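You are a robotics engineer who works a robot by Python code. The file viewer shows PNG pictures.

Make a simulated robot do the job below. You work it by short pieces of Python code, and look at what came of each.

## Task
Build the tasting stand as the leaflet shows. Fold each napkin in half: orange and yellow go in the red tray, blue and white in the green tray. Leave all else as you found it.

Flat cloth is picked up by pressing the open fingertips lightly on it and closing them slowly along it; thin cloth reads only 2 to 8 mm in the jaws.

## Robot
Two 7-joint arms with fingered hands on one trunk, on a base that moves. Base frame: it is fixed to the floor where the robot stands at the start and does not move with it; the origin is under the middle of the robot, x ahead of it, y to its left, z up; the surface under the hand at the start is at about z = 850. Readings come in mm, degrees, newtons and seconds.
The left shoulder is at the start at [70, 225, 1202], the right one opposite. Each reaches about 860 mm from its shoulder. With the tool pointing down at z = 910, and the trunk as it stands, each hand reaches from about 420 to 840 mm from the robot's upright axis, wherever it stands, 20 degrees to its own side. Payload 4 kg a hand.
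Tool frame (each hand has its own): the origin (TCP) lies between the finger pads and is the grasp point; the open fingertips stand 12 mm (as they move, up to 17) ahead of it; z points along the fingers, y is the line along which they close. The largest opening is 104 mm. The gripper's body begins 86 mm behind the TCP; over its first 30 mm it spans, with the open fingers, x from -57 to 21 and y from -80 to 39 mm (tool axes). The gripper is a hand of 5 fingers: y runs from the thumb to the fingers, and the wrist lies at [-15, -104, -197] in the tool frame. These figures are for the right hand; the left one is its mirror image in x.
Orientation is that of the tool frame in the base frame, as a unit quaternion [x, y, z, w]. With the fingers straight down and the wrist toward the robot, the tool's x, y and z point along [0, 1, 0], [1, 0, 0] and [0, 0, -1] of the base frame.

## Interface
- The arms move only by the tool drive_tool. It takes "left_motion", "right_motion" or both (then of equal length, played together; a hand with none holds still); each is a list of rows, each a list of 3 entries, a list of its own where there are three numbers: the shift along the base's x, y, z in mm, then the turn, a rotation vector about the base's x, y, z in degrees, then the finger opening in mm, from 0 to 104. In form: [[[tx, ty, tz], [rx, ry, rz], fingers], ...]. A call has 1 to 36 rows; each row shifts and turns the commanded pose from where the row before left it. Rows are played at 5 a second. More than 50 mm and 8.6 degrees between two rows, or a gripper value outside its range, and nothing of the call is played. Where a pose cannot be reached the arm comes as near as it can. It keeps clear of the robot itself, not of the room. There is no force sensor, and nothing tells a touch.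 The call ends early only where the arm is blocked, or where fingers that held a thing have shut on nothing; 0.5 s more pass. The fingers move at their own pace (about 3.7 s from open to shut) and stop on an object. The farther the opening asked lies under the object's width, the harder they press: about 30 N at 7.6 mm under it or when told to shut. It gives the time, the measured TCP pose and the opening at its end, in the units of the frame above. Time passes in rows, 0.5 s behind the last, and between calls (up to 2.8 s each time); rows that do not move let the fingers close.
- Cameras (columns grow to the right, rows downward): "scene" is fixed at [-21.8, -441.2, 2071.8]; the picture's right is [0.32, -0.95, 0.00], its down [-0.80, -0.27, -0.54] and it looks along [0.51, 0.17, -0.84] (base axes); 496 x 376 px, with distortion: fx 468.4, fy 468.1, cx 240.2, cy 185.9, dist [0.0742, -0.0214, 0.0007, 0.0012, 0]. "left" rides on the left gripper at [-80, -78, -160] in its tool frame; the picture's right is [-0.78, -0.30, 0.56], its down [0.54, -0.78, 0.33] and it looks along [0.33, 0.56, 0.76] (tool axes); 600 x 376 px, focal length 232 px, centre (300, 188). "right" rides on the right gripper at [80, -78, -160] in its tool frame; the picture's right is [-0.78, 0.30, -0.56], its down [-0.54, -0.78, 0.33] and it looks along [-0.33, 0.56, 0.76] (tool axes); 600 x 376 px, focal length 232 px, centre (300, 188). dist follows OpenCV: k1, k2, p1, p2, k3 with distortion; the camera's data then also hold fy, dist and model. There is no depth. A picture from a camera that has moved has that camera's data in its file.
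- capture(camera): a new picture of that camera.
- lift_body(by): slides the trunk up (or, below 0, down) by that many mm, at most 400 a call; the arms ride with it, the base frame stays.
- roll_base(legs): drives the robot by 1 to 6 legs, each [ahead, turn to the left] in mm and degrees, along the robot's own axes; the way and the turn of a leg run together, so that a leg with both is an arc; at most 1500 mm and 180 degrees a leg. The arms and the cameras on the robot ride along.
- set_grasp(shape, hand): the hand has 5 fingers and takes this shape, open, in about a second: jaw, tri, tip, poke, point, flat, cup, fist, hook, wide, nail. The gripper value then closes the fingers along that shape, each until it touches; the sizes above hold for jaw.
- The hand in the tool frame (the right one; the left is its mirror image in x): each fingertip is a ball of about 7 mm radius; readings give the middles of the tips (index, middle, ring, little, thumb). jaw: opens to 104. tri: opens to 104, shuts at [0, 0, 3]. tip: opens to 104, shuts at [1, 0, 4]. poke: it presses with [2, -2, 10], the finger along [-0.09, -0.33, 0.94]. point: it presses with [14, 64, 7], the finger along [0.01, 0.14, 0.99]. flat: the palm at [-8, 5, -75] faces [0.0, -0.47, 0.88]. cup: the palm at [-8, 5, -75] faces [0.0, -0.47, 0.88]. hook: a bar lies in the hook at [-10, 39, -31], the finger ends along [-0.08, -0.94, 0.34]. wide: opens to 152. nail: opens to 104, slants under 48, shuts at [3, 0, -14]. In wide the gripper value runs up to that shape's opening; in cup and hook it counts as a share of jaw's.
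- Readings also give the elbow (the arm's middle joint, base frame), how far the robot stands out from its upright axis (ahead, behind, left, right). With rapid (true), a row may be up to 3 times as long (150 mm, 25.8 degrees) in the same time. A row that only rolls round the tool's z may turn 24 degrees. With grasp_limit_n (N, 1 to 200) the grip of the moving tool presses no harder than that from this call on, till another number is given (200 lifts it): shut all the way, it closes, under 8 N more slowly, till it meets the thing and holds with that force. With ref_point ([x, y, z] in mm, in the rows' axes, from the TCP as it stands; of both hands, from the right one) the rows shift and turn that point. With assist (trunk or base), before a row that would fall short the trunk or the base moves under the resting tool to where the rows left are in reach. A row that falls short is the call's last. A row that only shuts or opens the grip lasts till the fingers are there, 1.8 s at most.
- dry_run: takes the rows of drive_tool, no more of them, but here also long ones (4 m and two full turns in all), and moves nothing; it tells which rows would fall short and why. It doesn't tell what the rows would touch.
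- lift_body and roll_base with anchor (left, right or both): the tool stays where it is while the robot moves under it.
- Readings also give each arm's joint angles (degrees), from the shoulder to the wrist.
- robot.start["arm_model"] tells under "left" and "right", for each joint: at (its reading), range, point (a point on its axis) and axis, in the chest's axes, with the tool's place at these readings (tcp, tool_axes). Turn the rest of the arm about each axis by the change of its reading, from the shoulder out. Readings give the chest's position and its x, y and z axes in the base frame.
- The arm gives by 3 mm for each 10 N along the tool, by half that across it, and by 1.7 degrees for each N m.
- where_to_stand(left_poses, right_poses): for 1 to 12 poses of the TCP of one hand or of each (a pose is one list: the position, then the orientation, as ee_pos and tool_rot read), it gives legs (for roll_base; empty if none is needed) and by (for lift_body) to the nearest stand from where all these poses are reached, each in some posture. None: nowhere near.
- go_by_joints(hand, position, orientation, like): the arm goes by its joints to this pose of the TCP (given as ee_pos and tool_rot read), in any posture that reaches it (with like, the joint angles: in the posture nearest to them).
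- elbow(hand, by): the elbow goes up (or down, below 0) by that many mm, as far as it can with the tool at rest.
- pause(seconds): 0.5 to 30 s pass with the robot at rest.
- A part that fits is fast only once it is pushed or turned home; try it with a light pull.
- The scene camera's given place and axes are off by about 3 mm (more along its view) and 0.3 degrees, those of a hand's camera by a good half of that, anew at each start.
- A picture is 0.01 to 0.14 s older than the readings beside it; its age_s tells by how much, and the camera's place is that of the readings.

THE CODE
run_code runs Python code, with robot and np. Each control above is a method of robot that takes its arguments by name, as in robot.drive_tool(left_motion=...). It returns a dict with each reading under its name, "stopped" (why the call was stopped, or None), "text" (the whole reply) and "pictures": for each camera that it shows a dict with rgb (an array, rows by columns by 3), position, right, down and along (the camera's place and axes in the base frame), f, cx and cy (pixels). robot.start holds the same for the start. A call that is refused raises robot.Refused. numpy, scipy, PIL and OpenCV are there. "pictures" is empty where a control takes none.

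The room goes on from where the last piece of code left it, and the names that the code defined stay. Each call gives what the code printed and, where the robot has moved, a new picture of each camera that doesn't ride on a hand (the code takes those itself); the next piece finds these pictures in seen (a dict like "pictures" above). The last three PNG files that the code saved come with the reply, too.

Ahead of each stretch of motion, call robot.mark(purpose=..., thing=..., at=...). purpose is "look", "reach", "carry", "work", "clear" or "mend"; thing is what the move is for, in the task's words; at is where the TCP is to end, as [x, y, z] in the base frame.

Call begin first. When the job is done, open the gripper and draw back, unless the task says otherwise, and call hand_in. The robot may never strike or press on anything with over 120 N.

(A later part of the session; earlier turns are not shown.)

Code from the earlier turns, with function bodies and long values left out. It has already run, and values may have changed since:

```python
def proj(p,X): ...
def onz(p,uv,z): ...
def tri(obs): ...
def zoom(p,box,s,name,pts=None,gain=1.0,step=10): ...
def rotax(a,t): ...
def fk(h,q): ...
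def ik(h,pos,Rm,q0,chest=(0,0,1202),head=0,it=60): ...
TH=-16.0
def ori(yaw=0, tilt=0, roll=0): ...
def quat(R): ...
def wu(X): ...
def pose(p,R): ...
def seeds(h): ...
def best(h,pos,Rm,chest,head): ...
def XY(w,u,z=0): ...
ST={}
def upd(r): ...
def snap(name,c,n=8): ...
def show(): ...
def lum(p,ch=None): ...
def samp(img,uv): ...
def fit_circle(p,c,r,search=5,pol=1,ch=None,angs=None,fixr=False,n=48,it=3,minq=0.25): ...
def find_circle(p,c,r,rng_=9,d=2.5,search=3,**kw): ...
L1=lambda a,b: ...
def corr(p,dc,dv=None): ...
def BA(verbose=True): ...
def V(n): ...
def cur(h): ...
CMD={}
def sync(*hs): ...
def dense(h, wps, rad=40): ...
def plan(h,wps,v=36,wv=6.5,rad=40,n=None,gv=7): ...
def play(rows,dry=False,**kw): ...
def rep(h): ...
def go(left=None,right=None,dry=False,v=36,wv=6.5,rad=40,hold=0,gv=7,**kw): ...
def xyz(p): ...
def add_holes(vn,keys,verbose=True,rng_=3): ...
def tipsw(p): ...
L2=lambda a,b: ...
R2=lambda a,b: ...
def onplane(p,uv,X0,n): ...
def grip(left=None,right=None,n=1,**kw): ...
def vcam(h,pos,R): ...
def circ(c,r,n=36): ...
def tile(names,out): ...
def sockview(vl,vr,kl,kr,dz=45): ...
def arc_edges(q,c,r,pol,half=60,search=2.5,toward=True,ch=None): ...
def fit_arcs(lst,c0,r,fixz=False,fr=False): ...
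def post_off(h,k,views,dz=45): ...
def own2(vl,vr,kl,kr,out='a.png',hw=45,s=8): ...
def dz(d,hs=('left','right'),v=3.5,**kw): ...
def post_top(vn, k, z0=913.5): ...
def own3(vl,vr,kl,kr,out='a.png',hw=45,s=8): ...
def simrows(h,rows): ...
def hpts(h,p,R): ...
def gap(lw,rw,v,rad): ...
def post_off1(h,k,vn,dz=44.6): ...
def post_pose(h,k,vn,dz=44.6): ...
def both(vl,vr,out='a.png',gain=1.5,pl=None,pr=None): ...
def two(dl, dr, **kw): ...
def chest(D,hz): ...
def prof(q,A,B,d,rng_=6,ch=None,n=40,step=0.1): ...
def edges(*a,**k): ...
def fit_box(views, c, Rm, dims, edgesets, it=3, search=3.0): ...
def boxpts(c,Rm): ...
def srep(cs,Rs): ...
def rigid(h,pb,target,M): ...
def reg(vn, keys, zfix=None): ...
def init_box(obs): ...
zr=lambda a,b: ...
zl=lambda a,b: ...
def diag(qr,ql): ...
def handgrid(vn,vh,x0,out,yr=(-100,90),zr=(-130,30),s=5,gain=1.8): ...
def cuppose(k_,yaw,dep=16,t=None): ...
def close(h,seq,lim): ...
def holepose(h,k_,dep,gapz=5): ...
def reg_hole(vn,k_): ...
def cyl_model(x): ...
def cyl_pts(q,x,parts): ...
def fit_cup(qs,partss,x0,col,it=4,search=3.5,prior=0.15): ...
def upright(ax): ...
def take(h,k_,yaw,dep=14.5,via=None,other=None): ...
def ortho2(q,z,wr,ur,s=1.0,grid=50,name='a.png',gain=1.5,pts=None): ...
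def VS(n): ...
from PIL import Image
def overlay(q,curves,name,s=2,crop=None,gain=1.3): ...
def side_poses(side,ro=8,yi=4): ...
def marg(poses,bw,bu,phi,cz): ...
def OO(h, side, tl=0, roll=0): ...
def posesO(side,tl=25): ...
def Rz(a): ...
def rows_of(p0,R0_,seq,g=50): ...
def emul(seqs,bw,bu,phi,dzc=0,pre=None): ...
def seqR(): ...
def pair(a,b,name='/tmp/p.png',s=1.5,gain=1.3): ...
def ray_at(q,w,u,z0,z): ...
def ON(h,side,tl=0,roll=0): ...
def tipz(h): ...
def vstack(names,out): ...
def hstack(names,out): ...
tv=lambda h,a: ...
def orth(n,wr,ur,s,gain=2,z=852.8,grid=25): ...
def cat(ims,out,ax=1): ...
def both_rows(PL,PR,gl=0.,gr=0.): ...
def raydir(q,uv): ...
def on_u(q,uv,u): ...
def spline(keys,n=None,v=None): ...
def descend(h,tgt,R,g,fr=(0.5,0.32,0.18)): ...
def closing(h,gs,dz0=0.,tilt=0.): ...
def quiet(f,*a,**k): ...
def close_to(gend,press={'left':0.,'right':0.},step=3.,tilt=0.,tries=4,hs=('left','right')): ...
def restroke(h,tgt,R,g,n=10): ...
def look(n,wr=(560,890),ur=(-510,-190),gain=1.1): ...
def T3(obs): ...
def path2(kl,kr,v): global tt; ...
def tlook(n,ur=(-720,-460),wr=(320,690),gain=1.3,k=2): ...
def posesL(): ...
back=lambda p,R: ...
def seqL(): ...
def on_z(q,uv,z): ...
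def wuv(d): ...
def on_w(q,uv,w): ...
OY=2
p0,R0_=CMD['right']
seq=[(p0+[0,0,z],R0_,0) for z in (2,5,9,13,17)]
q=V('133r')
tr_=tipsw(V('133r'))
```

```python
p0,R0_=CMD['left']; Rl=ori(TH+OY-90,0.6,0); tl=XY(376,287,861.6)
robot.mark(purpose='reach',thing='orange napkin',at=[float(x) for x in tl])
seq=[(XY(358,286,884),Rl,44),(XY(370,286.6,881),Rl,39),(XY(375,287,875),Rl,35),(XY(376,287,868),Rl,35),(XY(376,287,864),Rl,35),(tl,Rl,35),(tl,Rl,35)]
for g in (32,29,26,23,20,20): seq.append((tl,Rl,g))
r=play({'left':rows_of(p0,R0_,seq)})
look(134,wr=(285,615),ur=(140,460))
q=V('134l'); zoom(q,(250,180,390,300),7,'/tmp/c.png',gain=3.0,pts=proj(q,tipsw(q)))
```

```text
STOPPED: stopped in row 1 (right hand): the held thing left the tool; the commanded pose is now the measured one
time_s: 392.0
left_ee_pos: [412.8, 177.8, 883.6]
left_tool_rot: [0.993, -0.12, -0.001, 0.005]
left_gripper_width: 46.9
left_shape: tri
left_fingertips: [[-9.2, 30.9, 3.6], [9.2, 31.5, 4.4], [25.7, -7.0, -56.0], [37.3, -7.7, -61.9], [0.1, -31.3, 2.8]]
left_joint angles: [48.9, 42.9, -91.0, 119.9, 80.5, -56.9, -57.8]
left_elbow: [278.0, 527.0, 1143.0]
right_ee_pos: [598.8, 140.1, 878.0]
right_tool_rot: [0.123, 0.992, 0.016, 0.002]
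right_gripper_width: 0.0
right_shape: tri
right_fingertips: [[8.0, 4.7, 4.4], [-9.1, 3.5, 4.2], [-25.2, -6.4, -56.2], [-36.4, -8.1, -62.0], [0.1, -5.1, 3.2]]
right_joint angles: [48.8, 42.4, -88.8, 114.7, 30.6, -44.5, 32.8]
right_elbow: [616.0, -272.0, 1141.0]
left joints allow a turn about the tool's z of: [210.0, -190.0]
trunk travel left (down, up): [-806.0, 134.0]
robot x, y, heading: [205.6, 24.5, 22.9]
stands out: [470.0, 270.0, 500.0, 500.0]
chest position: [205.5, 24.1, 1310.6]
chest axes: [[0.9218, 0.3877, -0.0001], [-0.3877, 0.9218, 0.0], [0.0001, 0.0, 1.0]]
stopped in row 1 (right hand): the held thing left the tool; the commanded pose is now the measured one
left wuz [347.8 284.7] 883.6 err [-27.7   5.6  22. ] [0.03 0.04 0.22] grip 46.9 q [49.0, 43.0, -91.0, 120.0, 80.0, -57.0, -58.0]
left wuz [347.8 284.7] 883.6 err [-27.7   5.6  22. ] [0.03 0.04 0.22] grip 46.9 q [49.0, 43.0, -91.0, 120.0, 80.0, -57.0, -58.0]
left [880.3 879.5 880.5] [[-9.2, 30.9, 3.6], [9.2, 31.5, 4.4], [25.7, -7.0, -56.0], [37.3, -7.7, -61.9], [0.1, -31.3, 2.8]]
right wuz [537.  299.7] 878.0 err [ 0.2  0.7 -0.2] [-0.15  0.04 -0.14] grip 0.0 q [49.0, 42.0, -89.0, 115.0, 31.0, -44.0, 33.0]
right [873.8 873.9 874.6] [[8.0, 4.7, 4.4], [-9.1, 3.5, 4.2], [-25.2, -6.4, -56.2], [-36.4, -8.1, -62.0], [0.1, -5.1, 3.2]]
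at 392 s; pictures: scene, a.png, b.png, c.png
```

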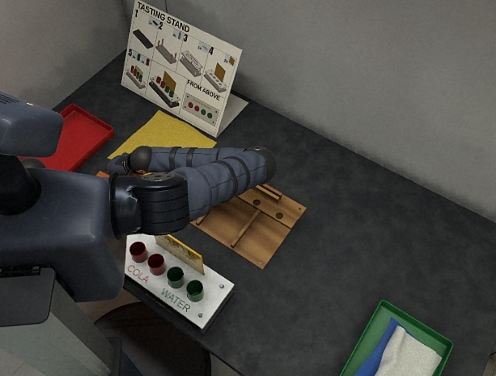

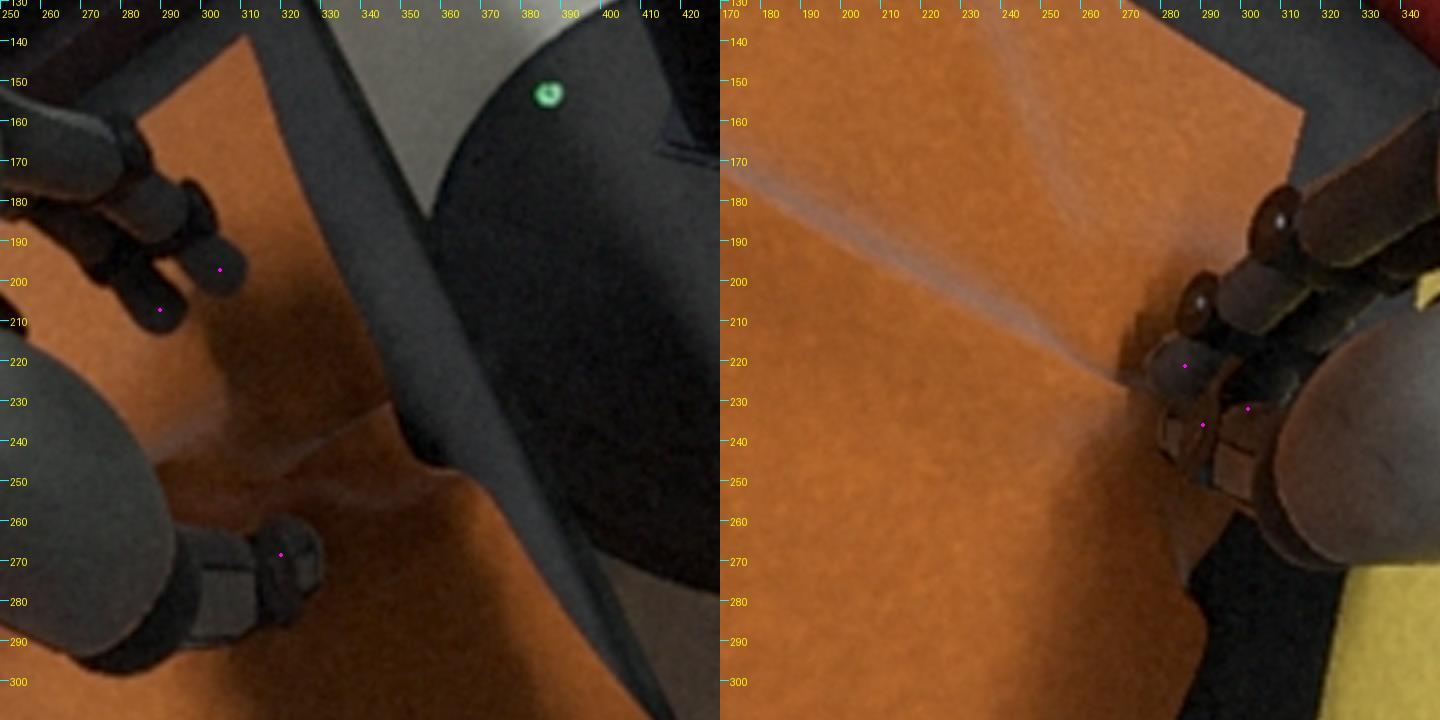

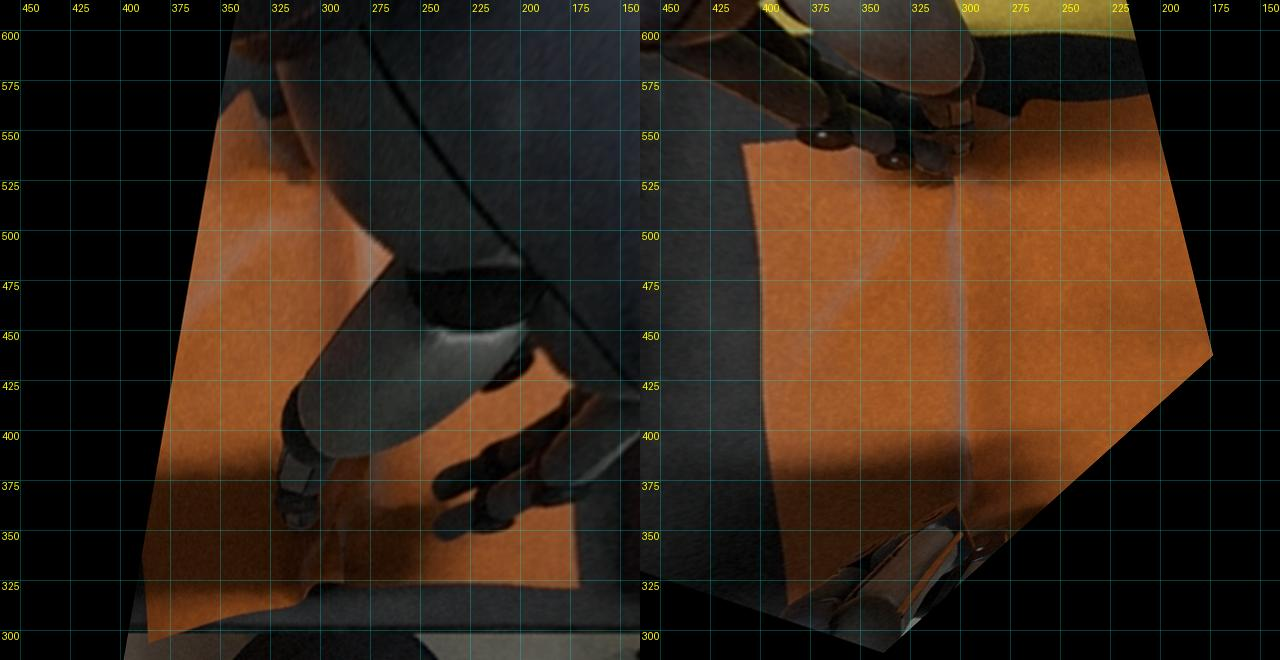

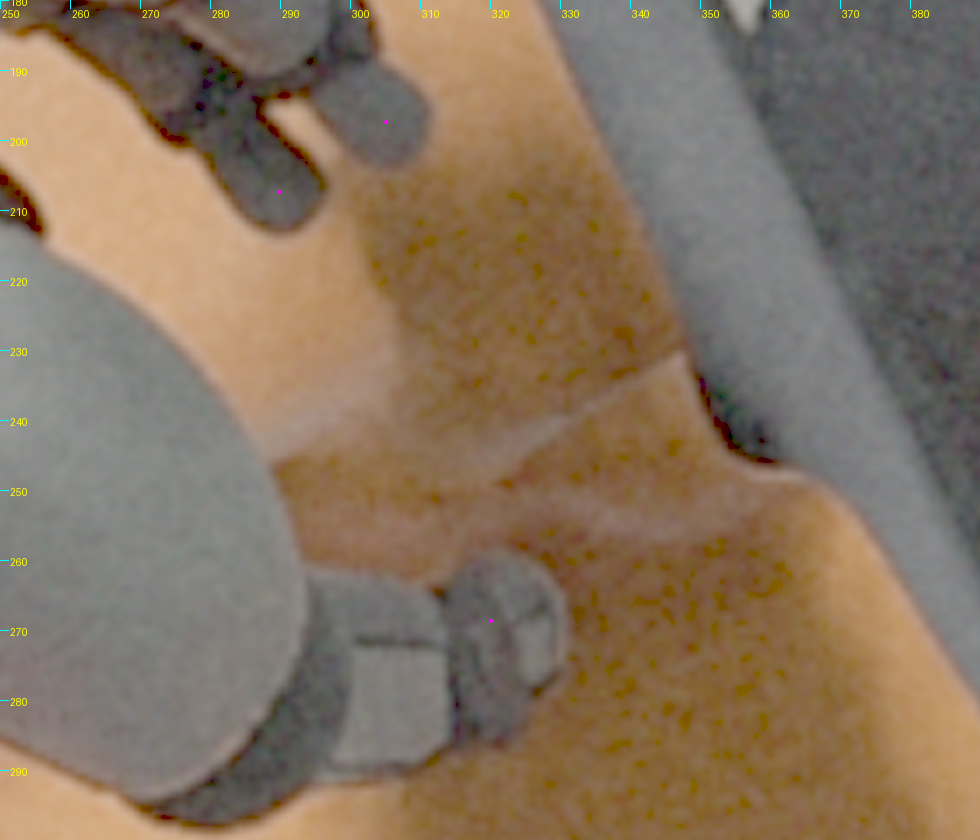

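```python
sync()
def ztouch(h,g,tilt,press=0.8): return (859.7 if h=='left' else 860.2)+2.7+(g/2+8)*np.sin(np.radians(tilt))-press
Rl=ori(TH+OY-90,2.5,0); Rr=ori(TH+OY+90,2.5,0)
g0=31
PL=[(XY(358,286,884),Rl,42),(XY(369,288,882),Rl,36),(XY(375,289.5,877),Rl,g0+2),(XY(376,289.5,870),Rl,g0+2),(XY(376,289.5,865),Rl,g0+2),(XY(376,289.5,ztouch('left',g0,2.5)),Rl,g0+2),(XY(376,289.5,ztouch('left',g0,2.5)),Rl,g0+2)]
PR=[(XY(536,298,880),Rr,12),(XY(533,295,880),Rr,24),(XY(530,292,877),Rr,g0+2),(XY(529,291,871),Rr,g0+2),(XY(529,291,866),Rr,g0+2),(XY(529,291,ztouch('right',g0,2.5)),Rr,g0+2),(XY(529,291,ztouch('right',g0,2.5)),Rr,g0+2)]
for g in (30,27,24,21,18,18):
    f=(g0+2-g)/(g0+2-12)
    PL.append((XY(376,289.5-5*f,ztouch('left',g,2.5)),Rl,g)); PR.append((XY(529,291+5*f,ztouch('right',g,2.5)),Rr,g))
robot.mark(purpose='mend',thing='orange napkin',at=[float(x) for x in PL[-1][0]])
r=play(both_rows(PL,PR))
look(135,wr=(285,615),ur=(140,460))
q=V('135l'); zoom(q,(250,180,390,300),6,'/tmp/w/t0.jpg',gain=3.0,pts=proj(q,tipsw(q)))
q=V('135r'); zoom(q,(230,170,360,290),6,'/tmp/w/t1.jpg',gain=3.0,pts=proj(q,tipsw(q)))
cat([Image.open('/tmp/w/t0.jpg'),Image.open('/tmp/w/t1.jpg')],'/tmp/a.png',1)
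```

```text
left wuz [375.5 285.7] 861.9 err [-0.5 -0.1 -0.4] [ 0.18 -0.09  0.22] grip 15.5 q [48.0, 39.0, -90.0, 112.0, 85.0, -56.0, -64.0]
right wuz [529.  294.5] 863.7 err [-0.  -0.   0.9] [ 0.02 -0.15 -0.14] grip 19.0 q [46.0, 42.0, -89.0, 114.0, 27.0, -43.0, 34.0]
left wuz [375.5 285.7] 861.9 err [-0.5 -0.1 -0.4] [ 0.18 -0.09  0.22] grip 15.5 q [48.0, 39.0, -90.0, 112.0, 85.0, -56.0, -64.0]
left [860.1 860.  861.1] [[-7.9, 12.1, 2.3], [9.3, 12.3, 2.4], [24.0, -7.1, -62.6], [36.0, -6.9, -67.8], [-0.5, -4.8, 0.6]]
right wuz [529.  294.5] 863.7 err [-0.  -0.   0.9] [ 0.02 -0.15 -0.14] grip 19.0 q [46.0, 42.0, -89.0, 114.0, 27.0, -43.0, 34.0]
right [860.4 860.8 859.9] [[8.4, 16.0, 4.0], [-8.9, 16.1, 3.6], [-24.7, -7.3, -54.8], [-35.8, -8.6, -61.1], [0.6, -17.5, 3.0]]
at 396 s; pictures: scene, b.png, a.png
```

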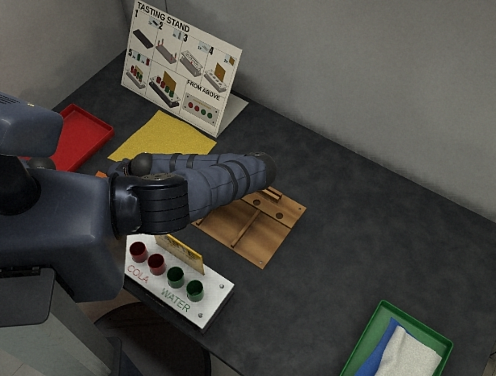

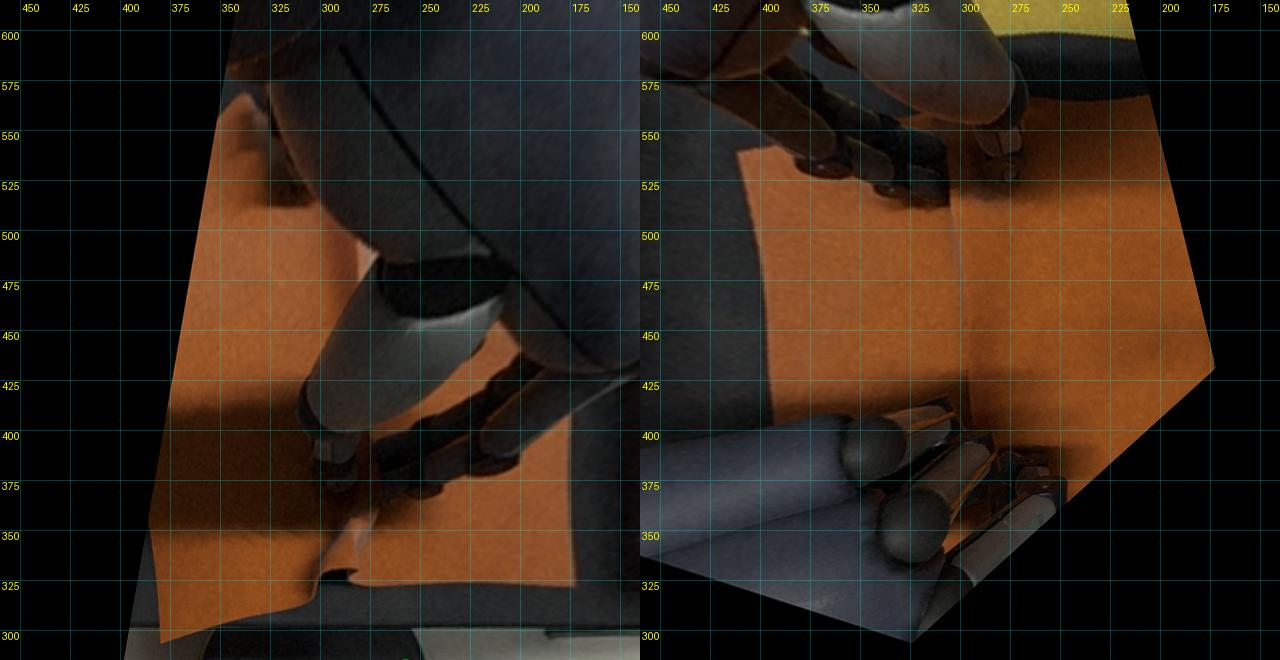

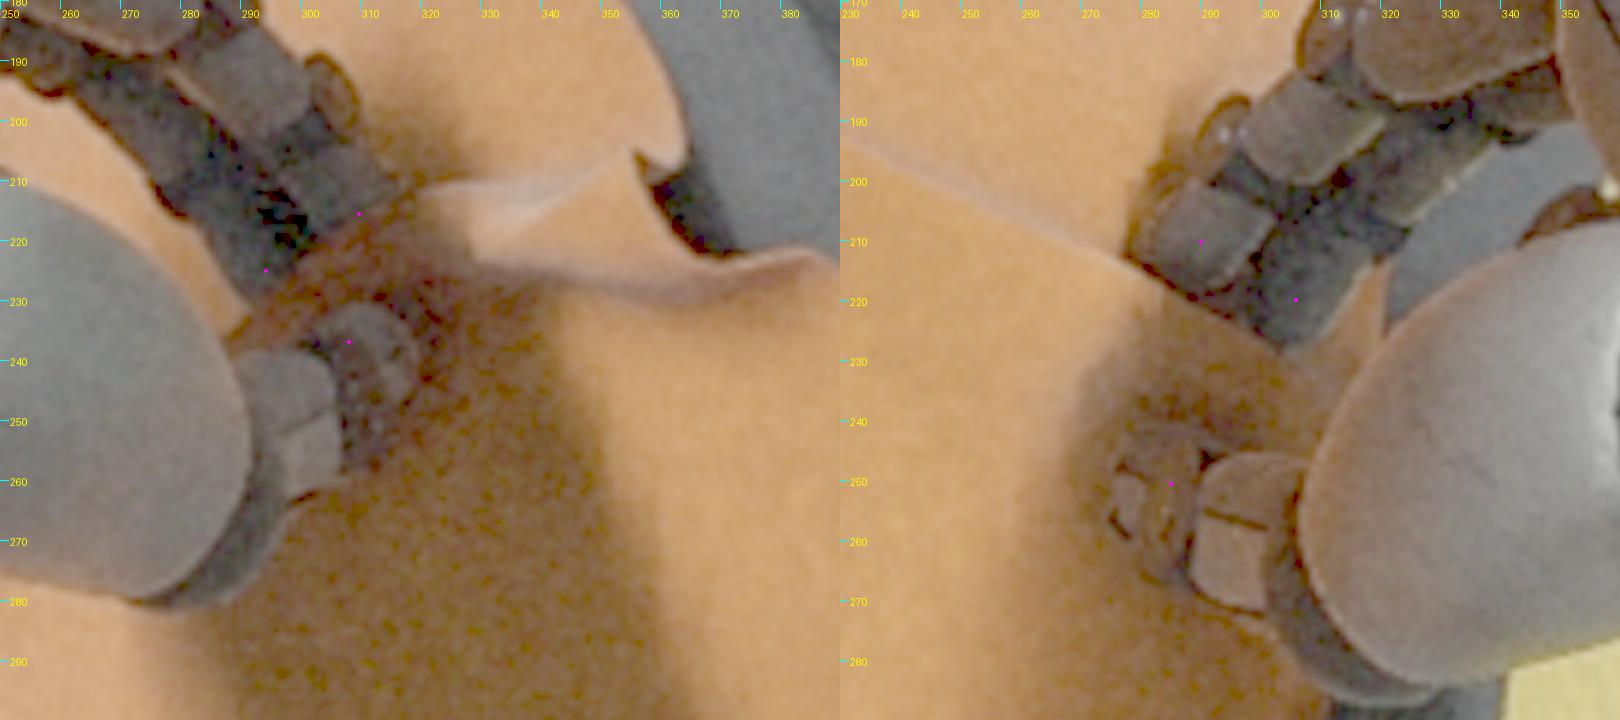

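```python
Rl=ori(TH+OY-90,2.5,0); Rr=ori(TH+OY+90,2.5,0)
PL=[(XY(376,284.5,861.8),Rl,15),(XY(376,283.5,861.7),Rl,12),(XY(376,282.5,861.7),Rl,0)]+[(XY(376,282,861.7),Rl,0)]*4
PR=[(XY(529,296,862.6),Rr,15),(XY(529,297.3,862.5),Rr,12),(XY(529,298.5,862.5),Rr,0)]+[(XY(529,299,862.5),Rr,0)]*4
robot.mark(purpose='reach',thing='orange napkin',at=[float(x) for x in PL[-1][0]])
r=play(both_rows(PL,PR),grasp_limit_n=12)
def look2(n,wr=(285,615),ur=(140,460),gain=3.0):
    look(n,wr=wr,ur=ur)
    q=V(f'{n}l'); zoom(q,(250,180,390,300),6,'/tmp/w/t0.jpg',gain=gain,pts=proj(q,tipsw(q)))
    q=V(f'{n}r'); zoom(q,(230,170,360,290),6,'/tmp/w/t1.jpg',gain=gain,pts=proj(q,tipsw(q)))
    cat([Image.open('/tmp/w/t0.jpg'),Image.open('/tmp/w/t1.jpg')],'/tmp/a.png',1)
look2(136)
```

```text
left wuz [376.3 282.3] 861.5 err [ 0.3  0.2 -0.2] [0.08 0.03 0.22] grip 11.1 q [48.0, 38.0, -90.0, 112.0, 84.0, -56.0, -63.0]
right wuz [529.1 298.9] 862.2 err [ 0.1 -0.1 -0.3] [ 0.02 -0.15 -0.14] grip 9.4 q [46.0, 42.0, -88.0, 114.0, 27.0, -43.0, 34.0]
left wuz [376.3 282.3] 861.5 err [ 0.3  0.2 -0.2] [0.08 0.03 0.22] grip 11.1 q [48.0, 38.0, -90.0, 112.0, 84.0, -56.0, -63.0]
left [858.6 859.7 860.7] [[-8.3, 9.9, 3.3], [8.1, 8.8, 2.2], [25.7, -5.7, -65.7], [37.1, -6.8, -70.2], [-0.5, -4.8, 0.6]]
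right wuz [529.1 298.9] 862.2 err [ 0.1 -0.1 -0.3] [ 0.02 -0.15 -0.14] grip 9.4 q [46.0, 42.0, -88.0, 114.0, 27.0, -43.0, 34.0]
right [859.6 859.6 861.1] [[7.4, 9.9, 3.0], [-10.7, 8.5, 3.0], [-25.3, -5.9, -64.3], [-36.4, -6.2, -69.4], [1.1, -5.4, 0.9]]
at 398 s; pictures: scene, b.png, a.png
```

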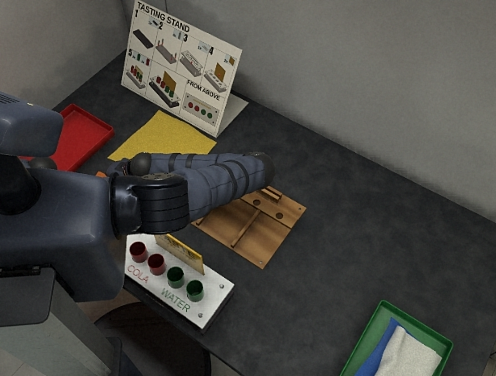

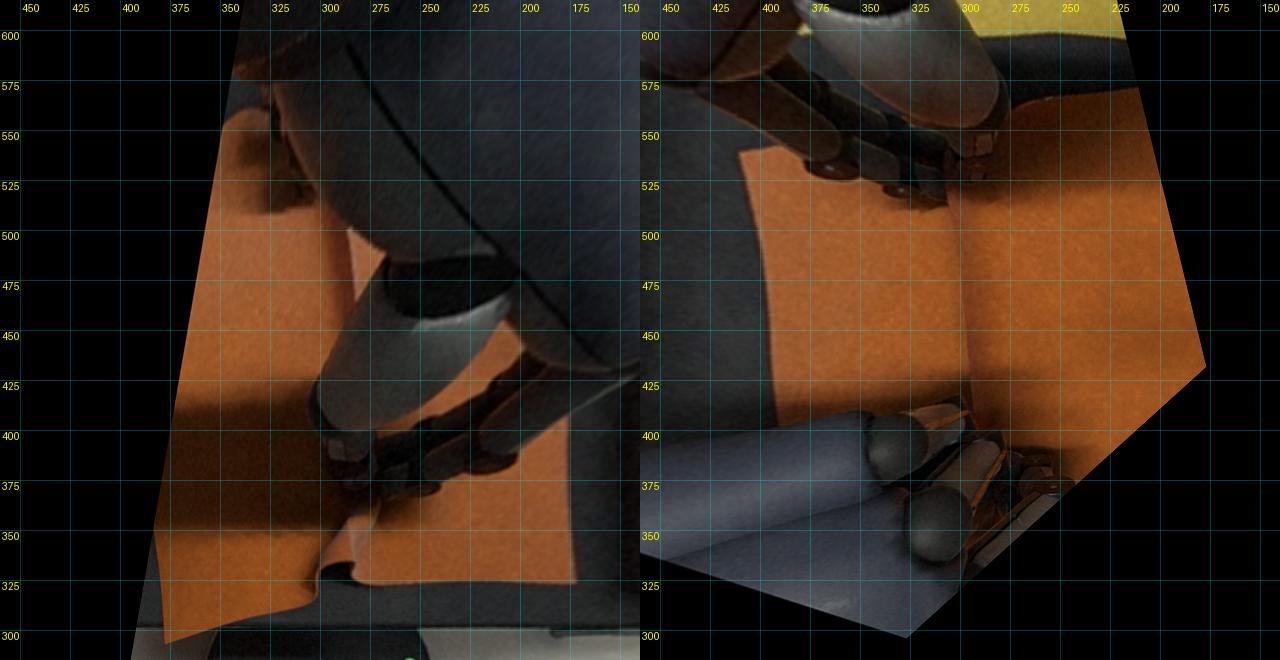

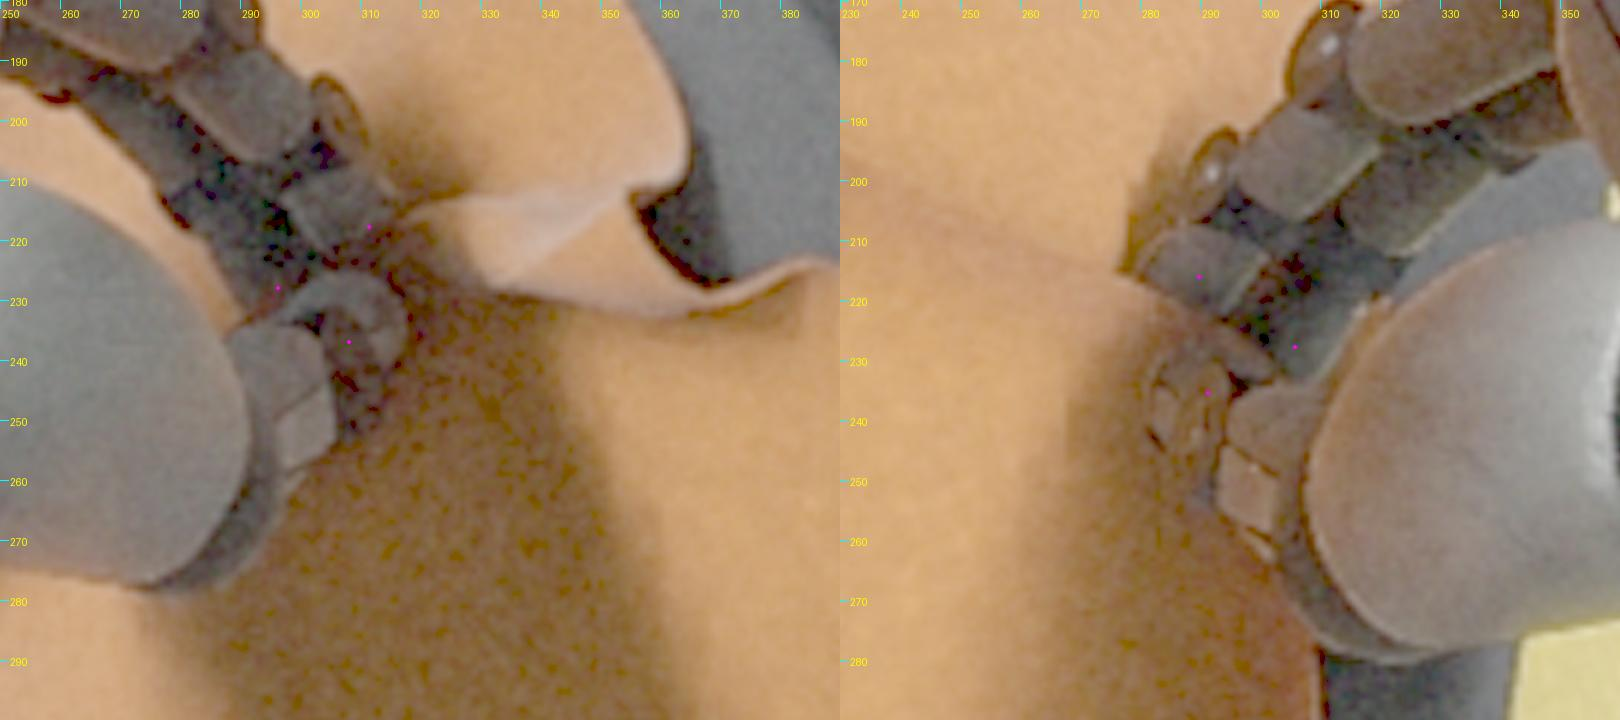

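```python
def mkrows(kl,kr,v,gl=0.,gr=0.):
    a,b=path2(kl,kr,v)
    PL=[(XY(*k[:3]),ori(TH+k[4]-90,k[3],0),gl) for k in a]; PR=[(XY(*k[:3]),ori(TH+k[4]+90,k[3],0),gr) for k in b]
    return both_rows(PL,PR),a,b
kl=[[376,282,861.7,2.5,2],[376,283,872,2.5,2],[377,287,900,2.5,2],[385,305,965,1,1],[410,385,1018,-3,0],[448,540,1026,-9,0],[461,630,1016,-12,0]]
kr=[[529,299,862.5,2.5,2],[529.3,298,872,2.5,2],[530.6,299,900,2.5,2],[539,311,965,4,1],[564,386,1018,9,0],[602,540,1026,17,0],[615,630,1016,22,0]]
rows,a,b=mkrows(kl,kr,[4,9,15,22,28,20])
print(len(a)); print(np.round(np.linalg.norm(a[:,:3]-b[:,:3],axis=1),1))
r=play(rows,dry=True)
```

```text
26
[153.9 154.  154.1 154.1 154.1 154.1 154.1 154.1 154.1 154.1 154.1 154.1
 154.1 154.  154.  154.  154.  154.  154.  154.  154.  154.  154.  154.
 154.  154. ]
every row is in reach
left fingertips at the last pose, as now bent (base frame): [[607.0, 472.0, 1011.0], [622.0, 468.0, 1012.0], [638.0, 463.0, 1080.0], [650.0, 460.0, 1086.0], [617.0, 482.0, 1017.0]]
right fingertips at the last pose, as now bent (base frame): [[760.0, 447.0, 1016.0], [777.0, 442.0, 1017.0], [781.0, 400.0, 1074.0], [792.0, 395.0, 1078.0], [763.0, 432.0, 1013.0]]
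at 398 s; pictures: scene
```

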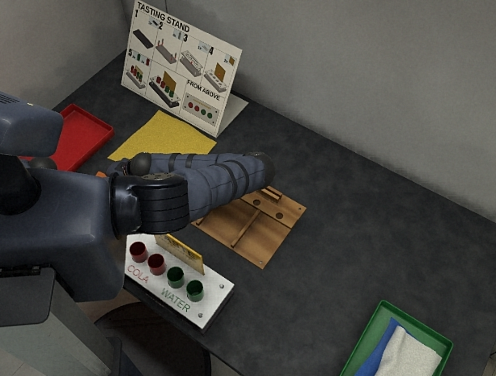

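```python
robot.mark(purpose='carry',thing='orange napkin',at=[float(x) for x in XY(461,630,1016)])
r=play(rows)
snap('137l','left',4);snap('137r','right',4);pair('137l','137r',gain=1.4)
print(ST['left_fingertips'],ST['right_fingertips'],wu(np.array(ST['left_elbow'])))
```

```text
left wuz [461.3 630.2] 1016.0 err [0.3 0.1 0. ] [-0.16  0.09 -0.06] grip 11.1 q [74.0, 41.0, -77.0, 70.0, 102.0, -93.0, -100.0]
right wuz [615.4 630.4] 1015.8 err [ 0.5  0.3 -0.2] [0.01 0.05 0.08] grip 9.5 q [68.0, 1.0, -80.0, 55.0, 64.0, -26.0, 3.0]
[[-8.3, 9.9, 3.3], [8.1, 8.8, 2.2], [25.7, -5.7, -65.7], [37.1, -6.8, -70.2], [-0.5, -4.8, 0.6]] [[7.4, 9.9, 3.0], [-10.7, 8.5, 3.0], [-26.2, -4.9, -66.3], [-36.6, -5.7, -71.4], [0.5, -3.8, -0.1]] [175.5 614.2]
at 408 s; pictures: scene, p.png
```

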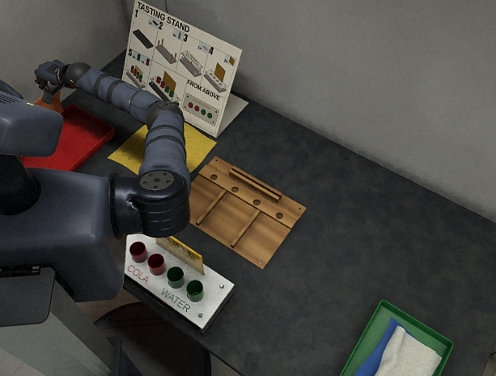

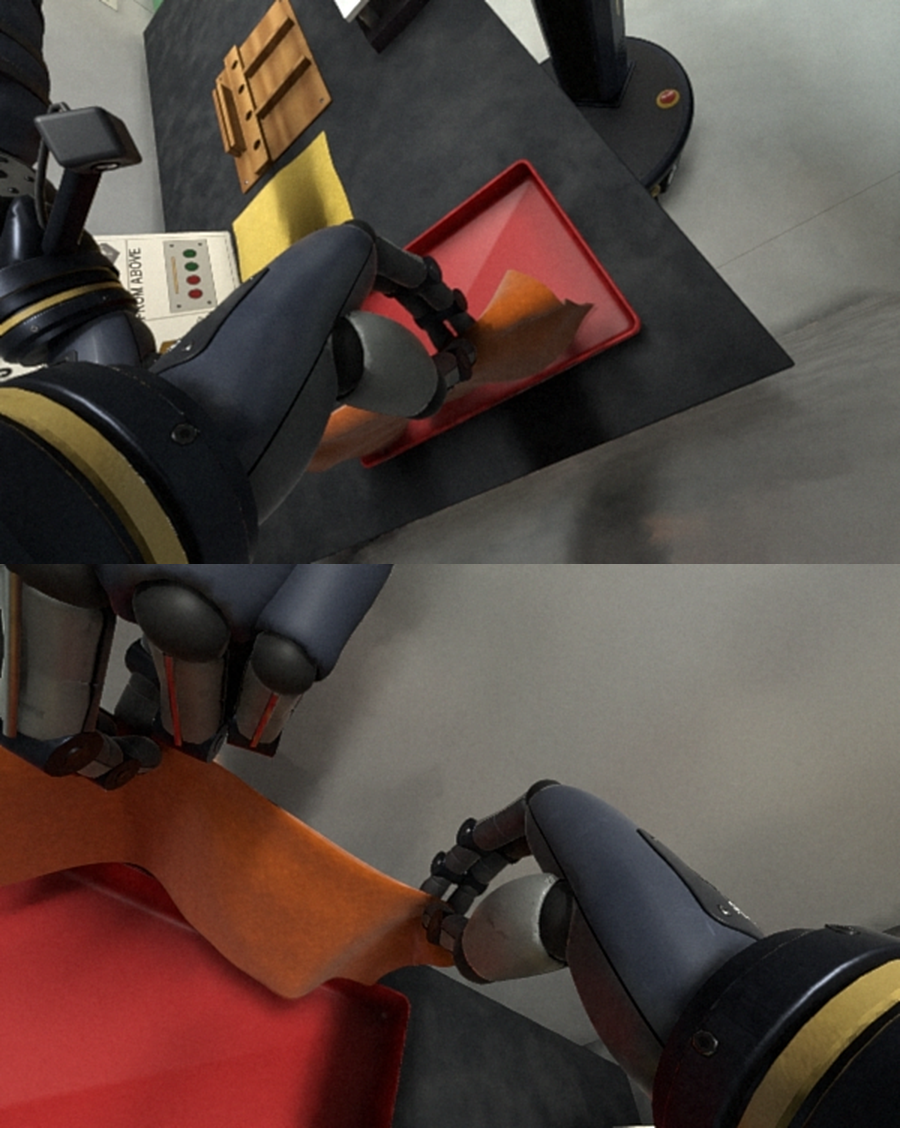

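```python
snap('137l','left',8);snap('137r','right',8);snap('137s','scene',8)
q=V('137l'); print(wu(q['position']),q['position'][2]); zoom(q,(190,150,440,330),5,'/tmp/a.png',gain=2.0,pts=proj(q,tipsw(q)))
q=V('137r'); print(wu(q['position']),q['position'][2]); zoom(q,(0,100,340,330),4,'/tmp/b.png',gain=2.0,pts=proj(q,tipsw(q)))
q=VS('137s'); zoom(q,(0,50,130,190),7,'/tmp/c.png',gain=2.0)
```

```text
[380.8 672.3] 1189.7186231979604
[536.3 500.4] 1133.3602402246158
at 422 s; pictures: a.png, b.png, c.png
```

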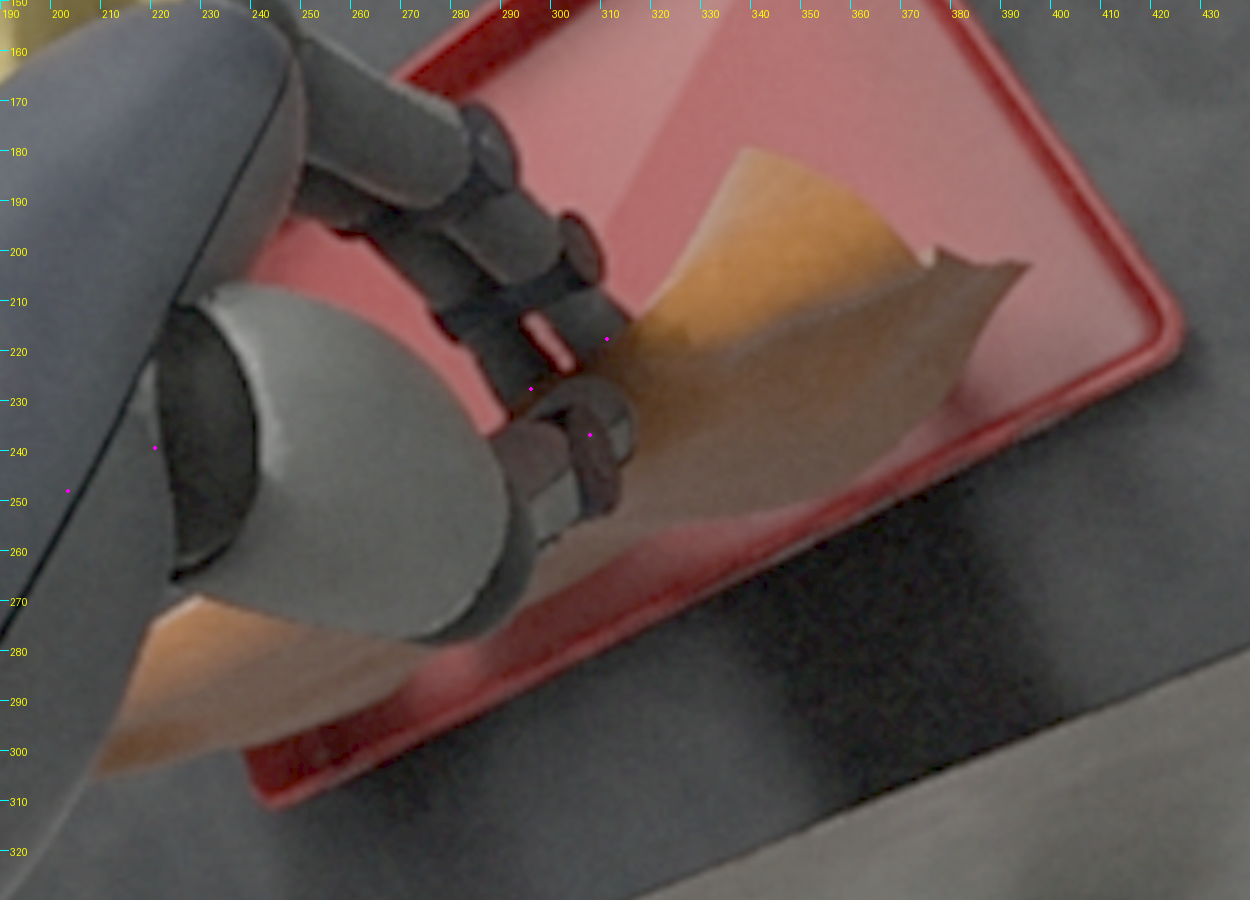

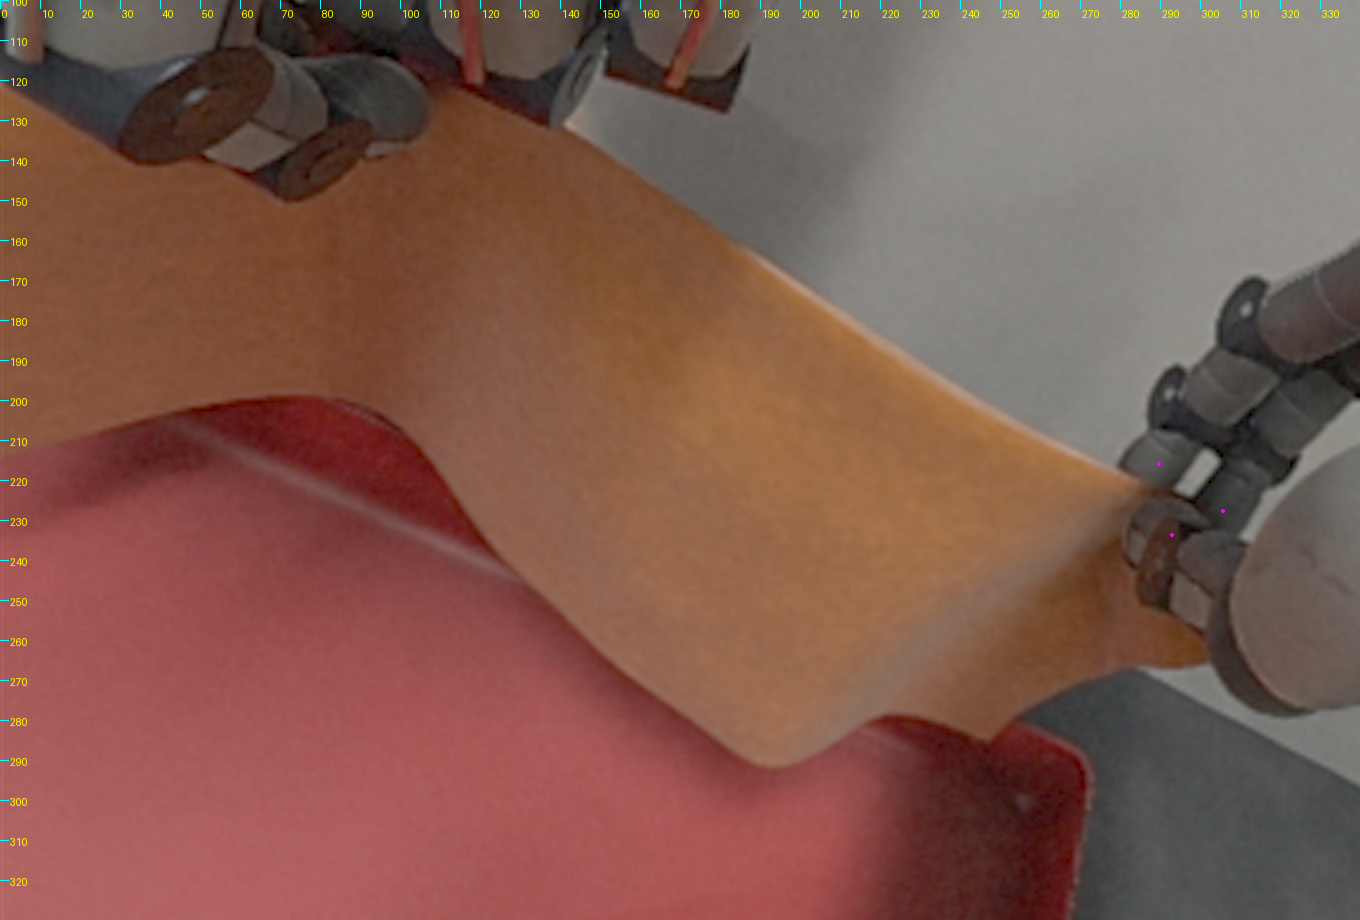

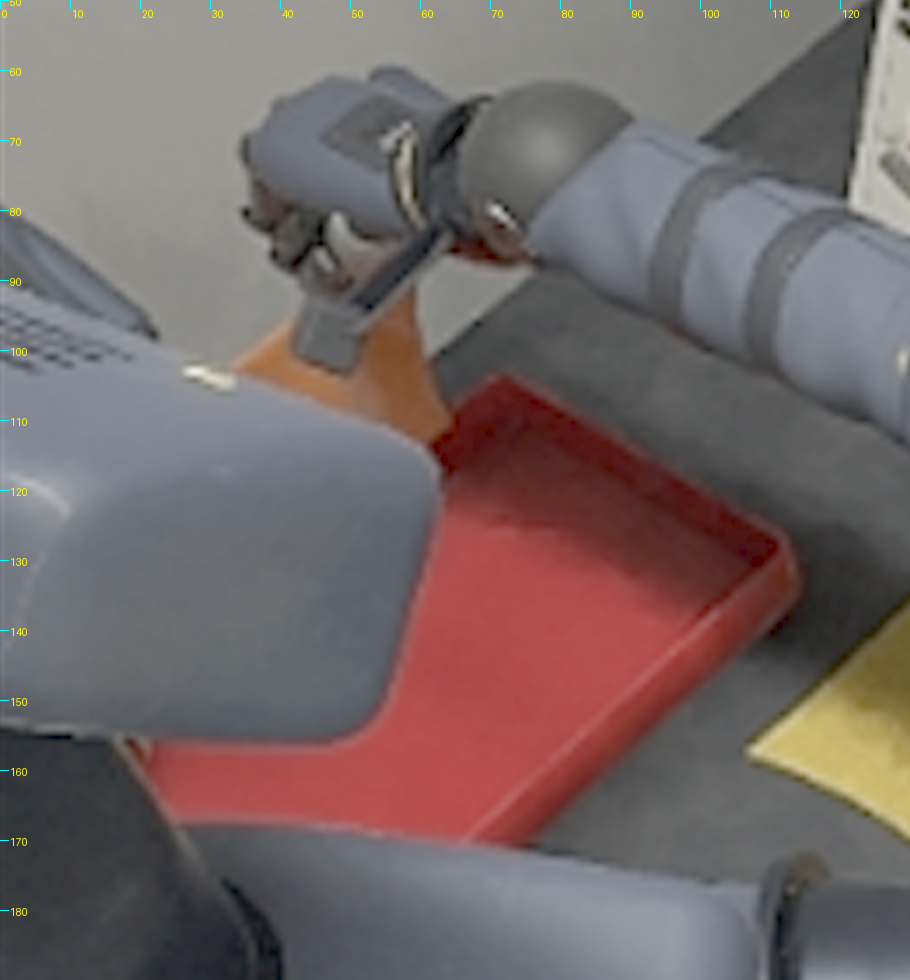

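```python
def on_cyl(q,uv,rad,u0=630,z0=1018):
    c,d=raydir(q,uv); c2=np.array([wuv(c)[1]-u0,c[2]-z0]); d2=np.array([wuv(d)[1],d[2]])
    A=d2@d2;B=2*c2@d2;C=c2@c2-rad**2; D=B*B-4*A*C
    if D<0: return None
    t=(-B+np.sqrt(D))/(2*A); X=c+t*d; return np.round([*wuv(X),X[2]],0)
q=V('137r')
for uv in [(2,212),(40,203),(75,199),(100,207),(120,235),(150,263),(193,291),(220,279),(247,285)]: print('R',uv,on_cyl(q,uv,118))
q=V('137l')
for uv in [(377,199),(395,203),(383,222),(355,248),(320,256),(295,274),(250,293)]: print('L',uv,on_cyl(q,uv,118))
for z in (1020,1010,1000,990,980): print(on_z(q,(338,180),z))
for uv in [(426,215),(244,310),(349,107)]: print('rim',on_z(q,uv,884))
```

```text
R (2, 212) [434. 611. 902.]
R (40, 203) [443. 629. 900.]
R (75, 199) [456. 645. 901.]
R (100, 207) [475. 648. 901.]
R (120, 235) [503. 632. 900.]
R (150, 263) [538. 619. 900.]
R (193, 291) [584. 611. 902.]
R (220, 279) [605. 633. 900.]
R (247, 285) [636. 639. 900.]
L (377, 199) [410. 613. 901.]
L (395, 203) [395. 627. 900.]
L (383, 222) [418. 640. 900.]
L (355, 248) [463. 651. 902.]
L (320, 256) [510. 640. 900.]
L (295, 274) [555. 645. 901.]
L (250, 293) [640. 638. 900.]
[ 415.2  609.2 1020. ]
[ 417.2  605.4 1010. ]
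[ 419.2  601.7 1000. ]
[421.3 598.  990. ]
[423.3 594.3 980. ]
rim [374.3 653.9 884. ]
rim [676.8 655.1 884. ]
rim [375.3 473.4 884. ]
at 422 s; pictures: none, as the robot has not moved
```

```python
def keys2(K,wl,wr):
    return [[wl+k[0],k[1],k[2],k[4],0] for k in K],[[wr+k[0],k[1],k[2],k[3],0] for k in K]
K=[[0,630,1016,22,-12],[2,623,992,21,-12],[3,616,968,19,-11],[3,573,925,14,-9],[3,531,894,9,-6],[3,510,880,7,-5]]
kl,kr=keys2(K,461,615)
rows,a,b=mkrows(kl,kr,[12,12,14,13,8])
print(len(a)); r=play(rows,dry=True)
if 'every row' in r['text']:
    robot.mark(purpose='work',thing='orange napkin',at=[float(x) for x in XY(464,510,880)])
    r=play(rows)
    tlook(138,ur=(440,700),wr=(350,710))
```

```text
16
every row is in reach
left fingertips at the last pose, as now bent (base frame): [[576.0, 355.0, 876.0], [592.0, 352.0, 877.0], [610.0, 355.0, 945.0], [622.0, 352.0, 950.0], [587.0, 366.0, 880.0]]
right fingertips at the last pose, as now bent (base frame): [[729.0, 331.0, 878.0], [746.0, 325.0, 878.0], [756.0, 301.0, 945.0], [766.0, 296.0, 949.0], [732.0, 317.0, 879.0]]
left wuz [463.7 510. ] 879.8 err [-0.3  0.1 -0.2] [ 0.13  0.23 -0.1 ] grip 11.1 q [60.0, 36.0, -81.0, 76.0, 101.0, -76.0, -96.0]
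right wuz [618.2 509.8] 879.5 err [ 0.2 -0.3 -0.5] [ 0.09  0.17 -0.23] grip 9.2 q [59.0, 13.0, -86.0, 66.0, 58.0, -32.0, 8.0]
at 432 s; pictures: scene, p.png, b.png
```

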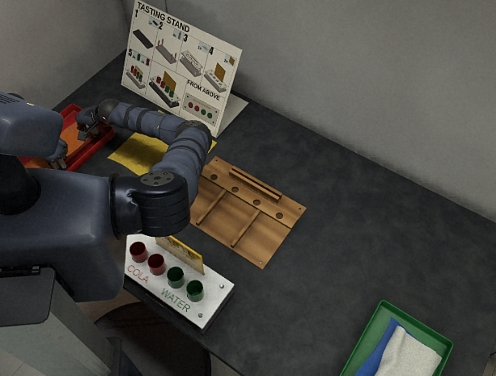

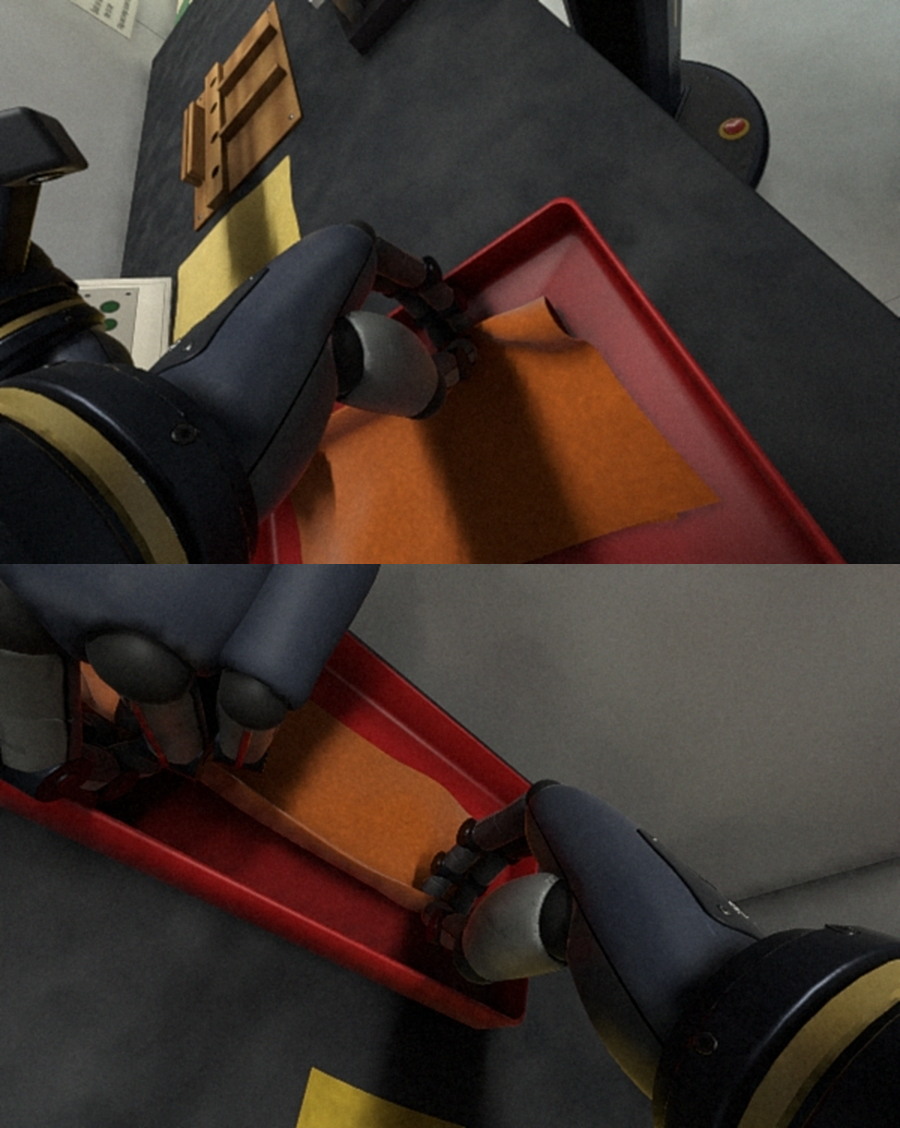

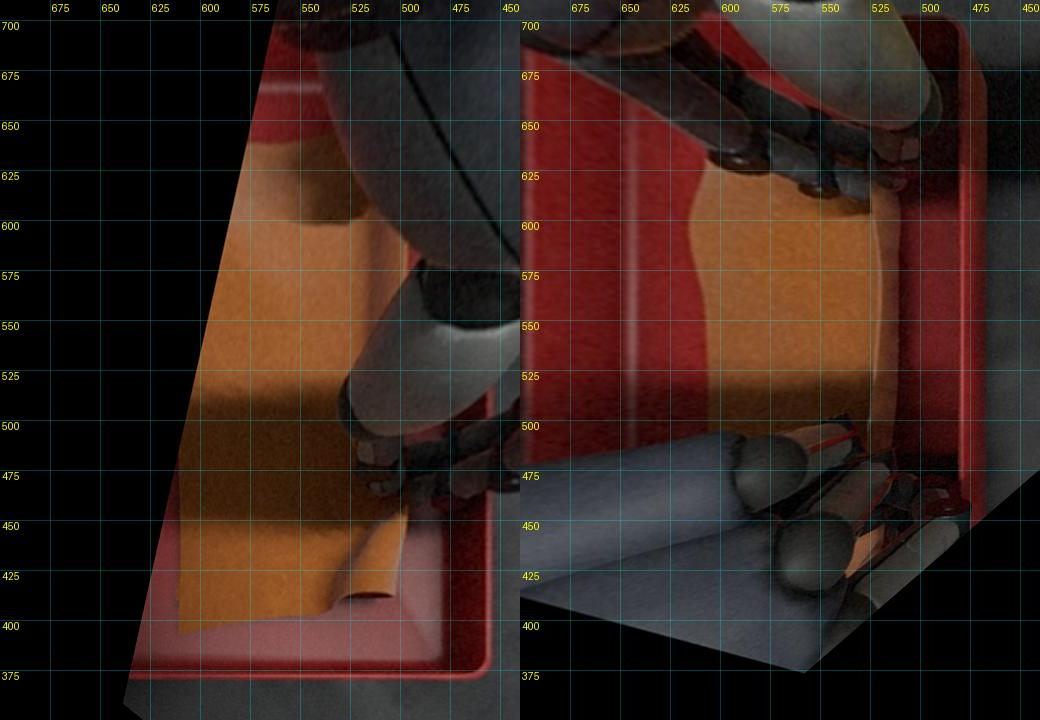

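```python
snap('138l','left',8);snap('138r','right',8)
q=V('138r'); zoom(q,(0,90,160,200),6,'/tmp/a.png',gain=3.0,pts=proj(q,tipsw(V('138l'))))
q=V('138l'); zoom(q,(250,150,410,260),6,'/tmp/b.png',gain=3.0,pts=proj(q,tipsw(V('138l'))))
```

```text
at 441 s; pictures: a.png, b.png
```

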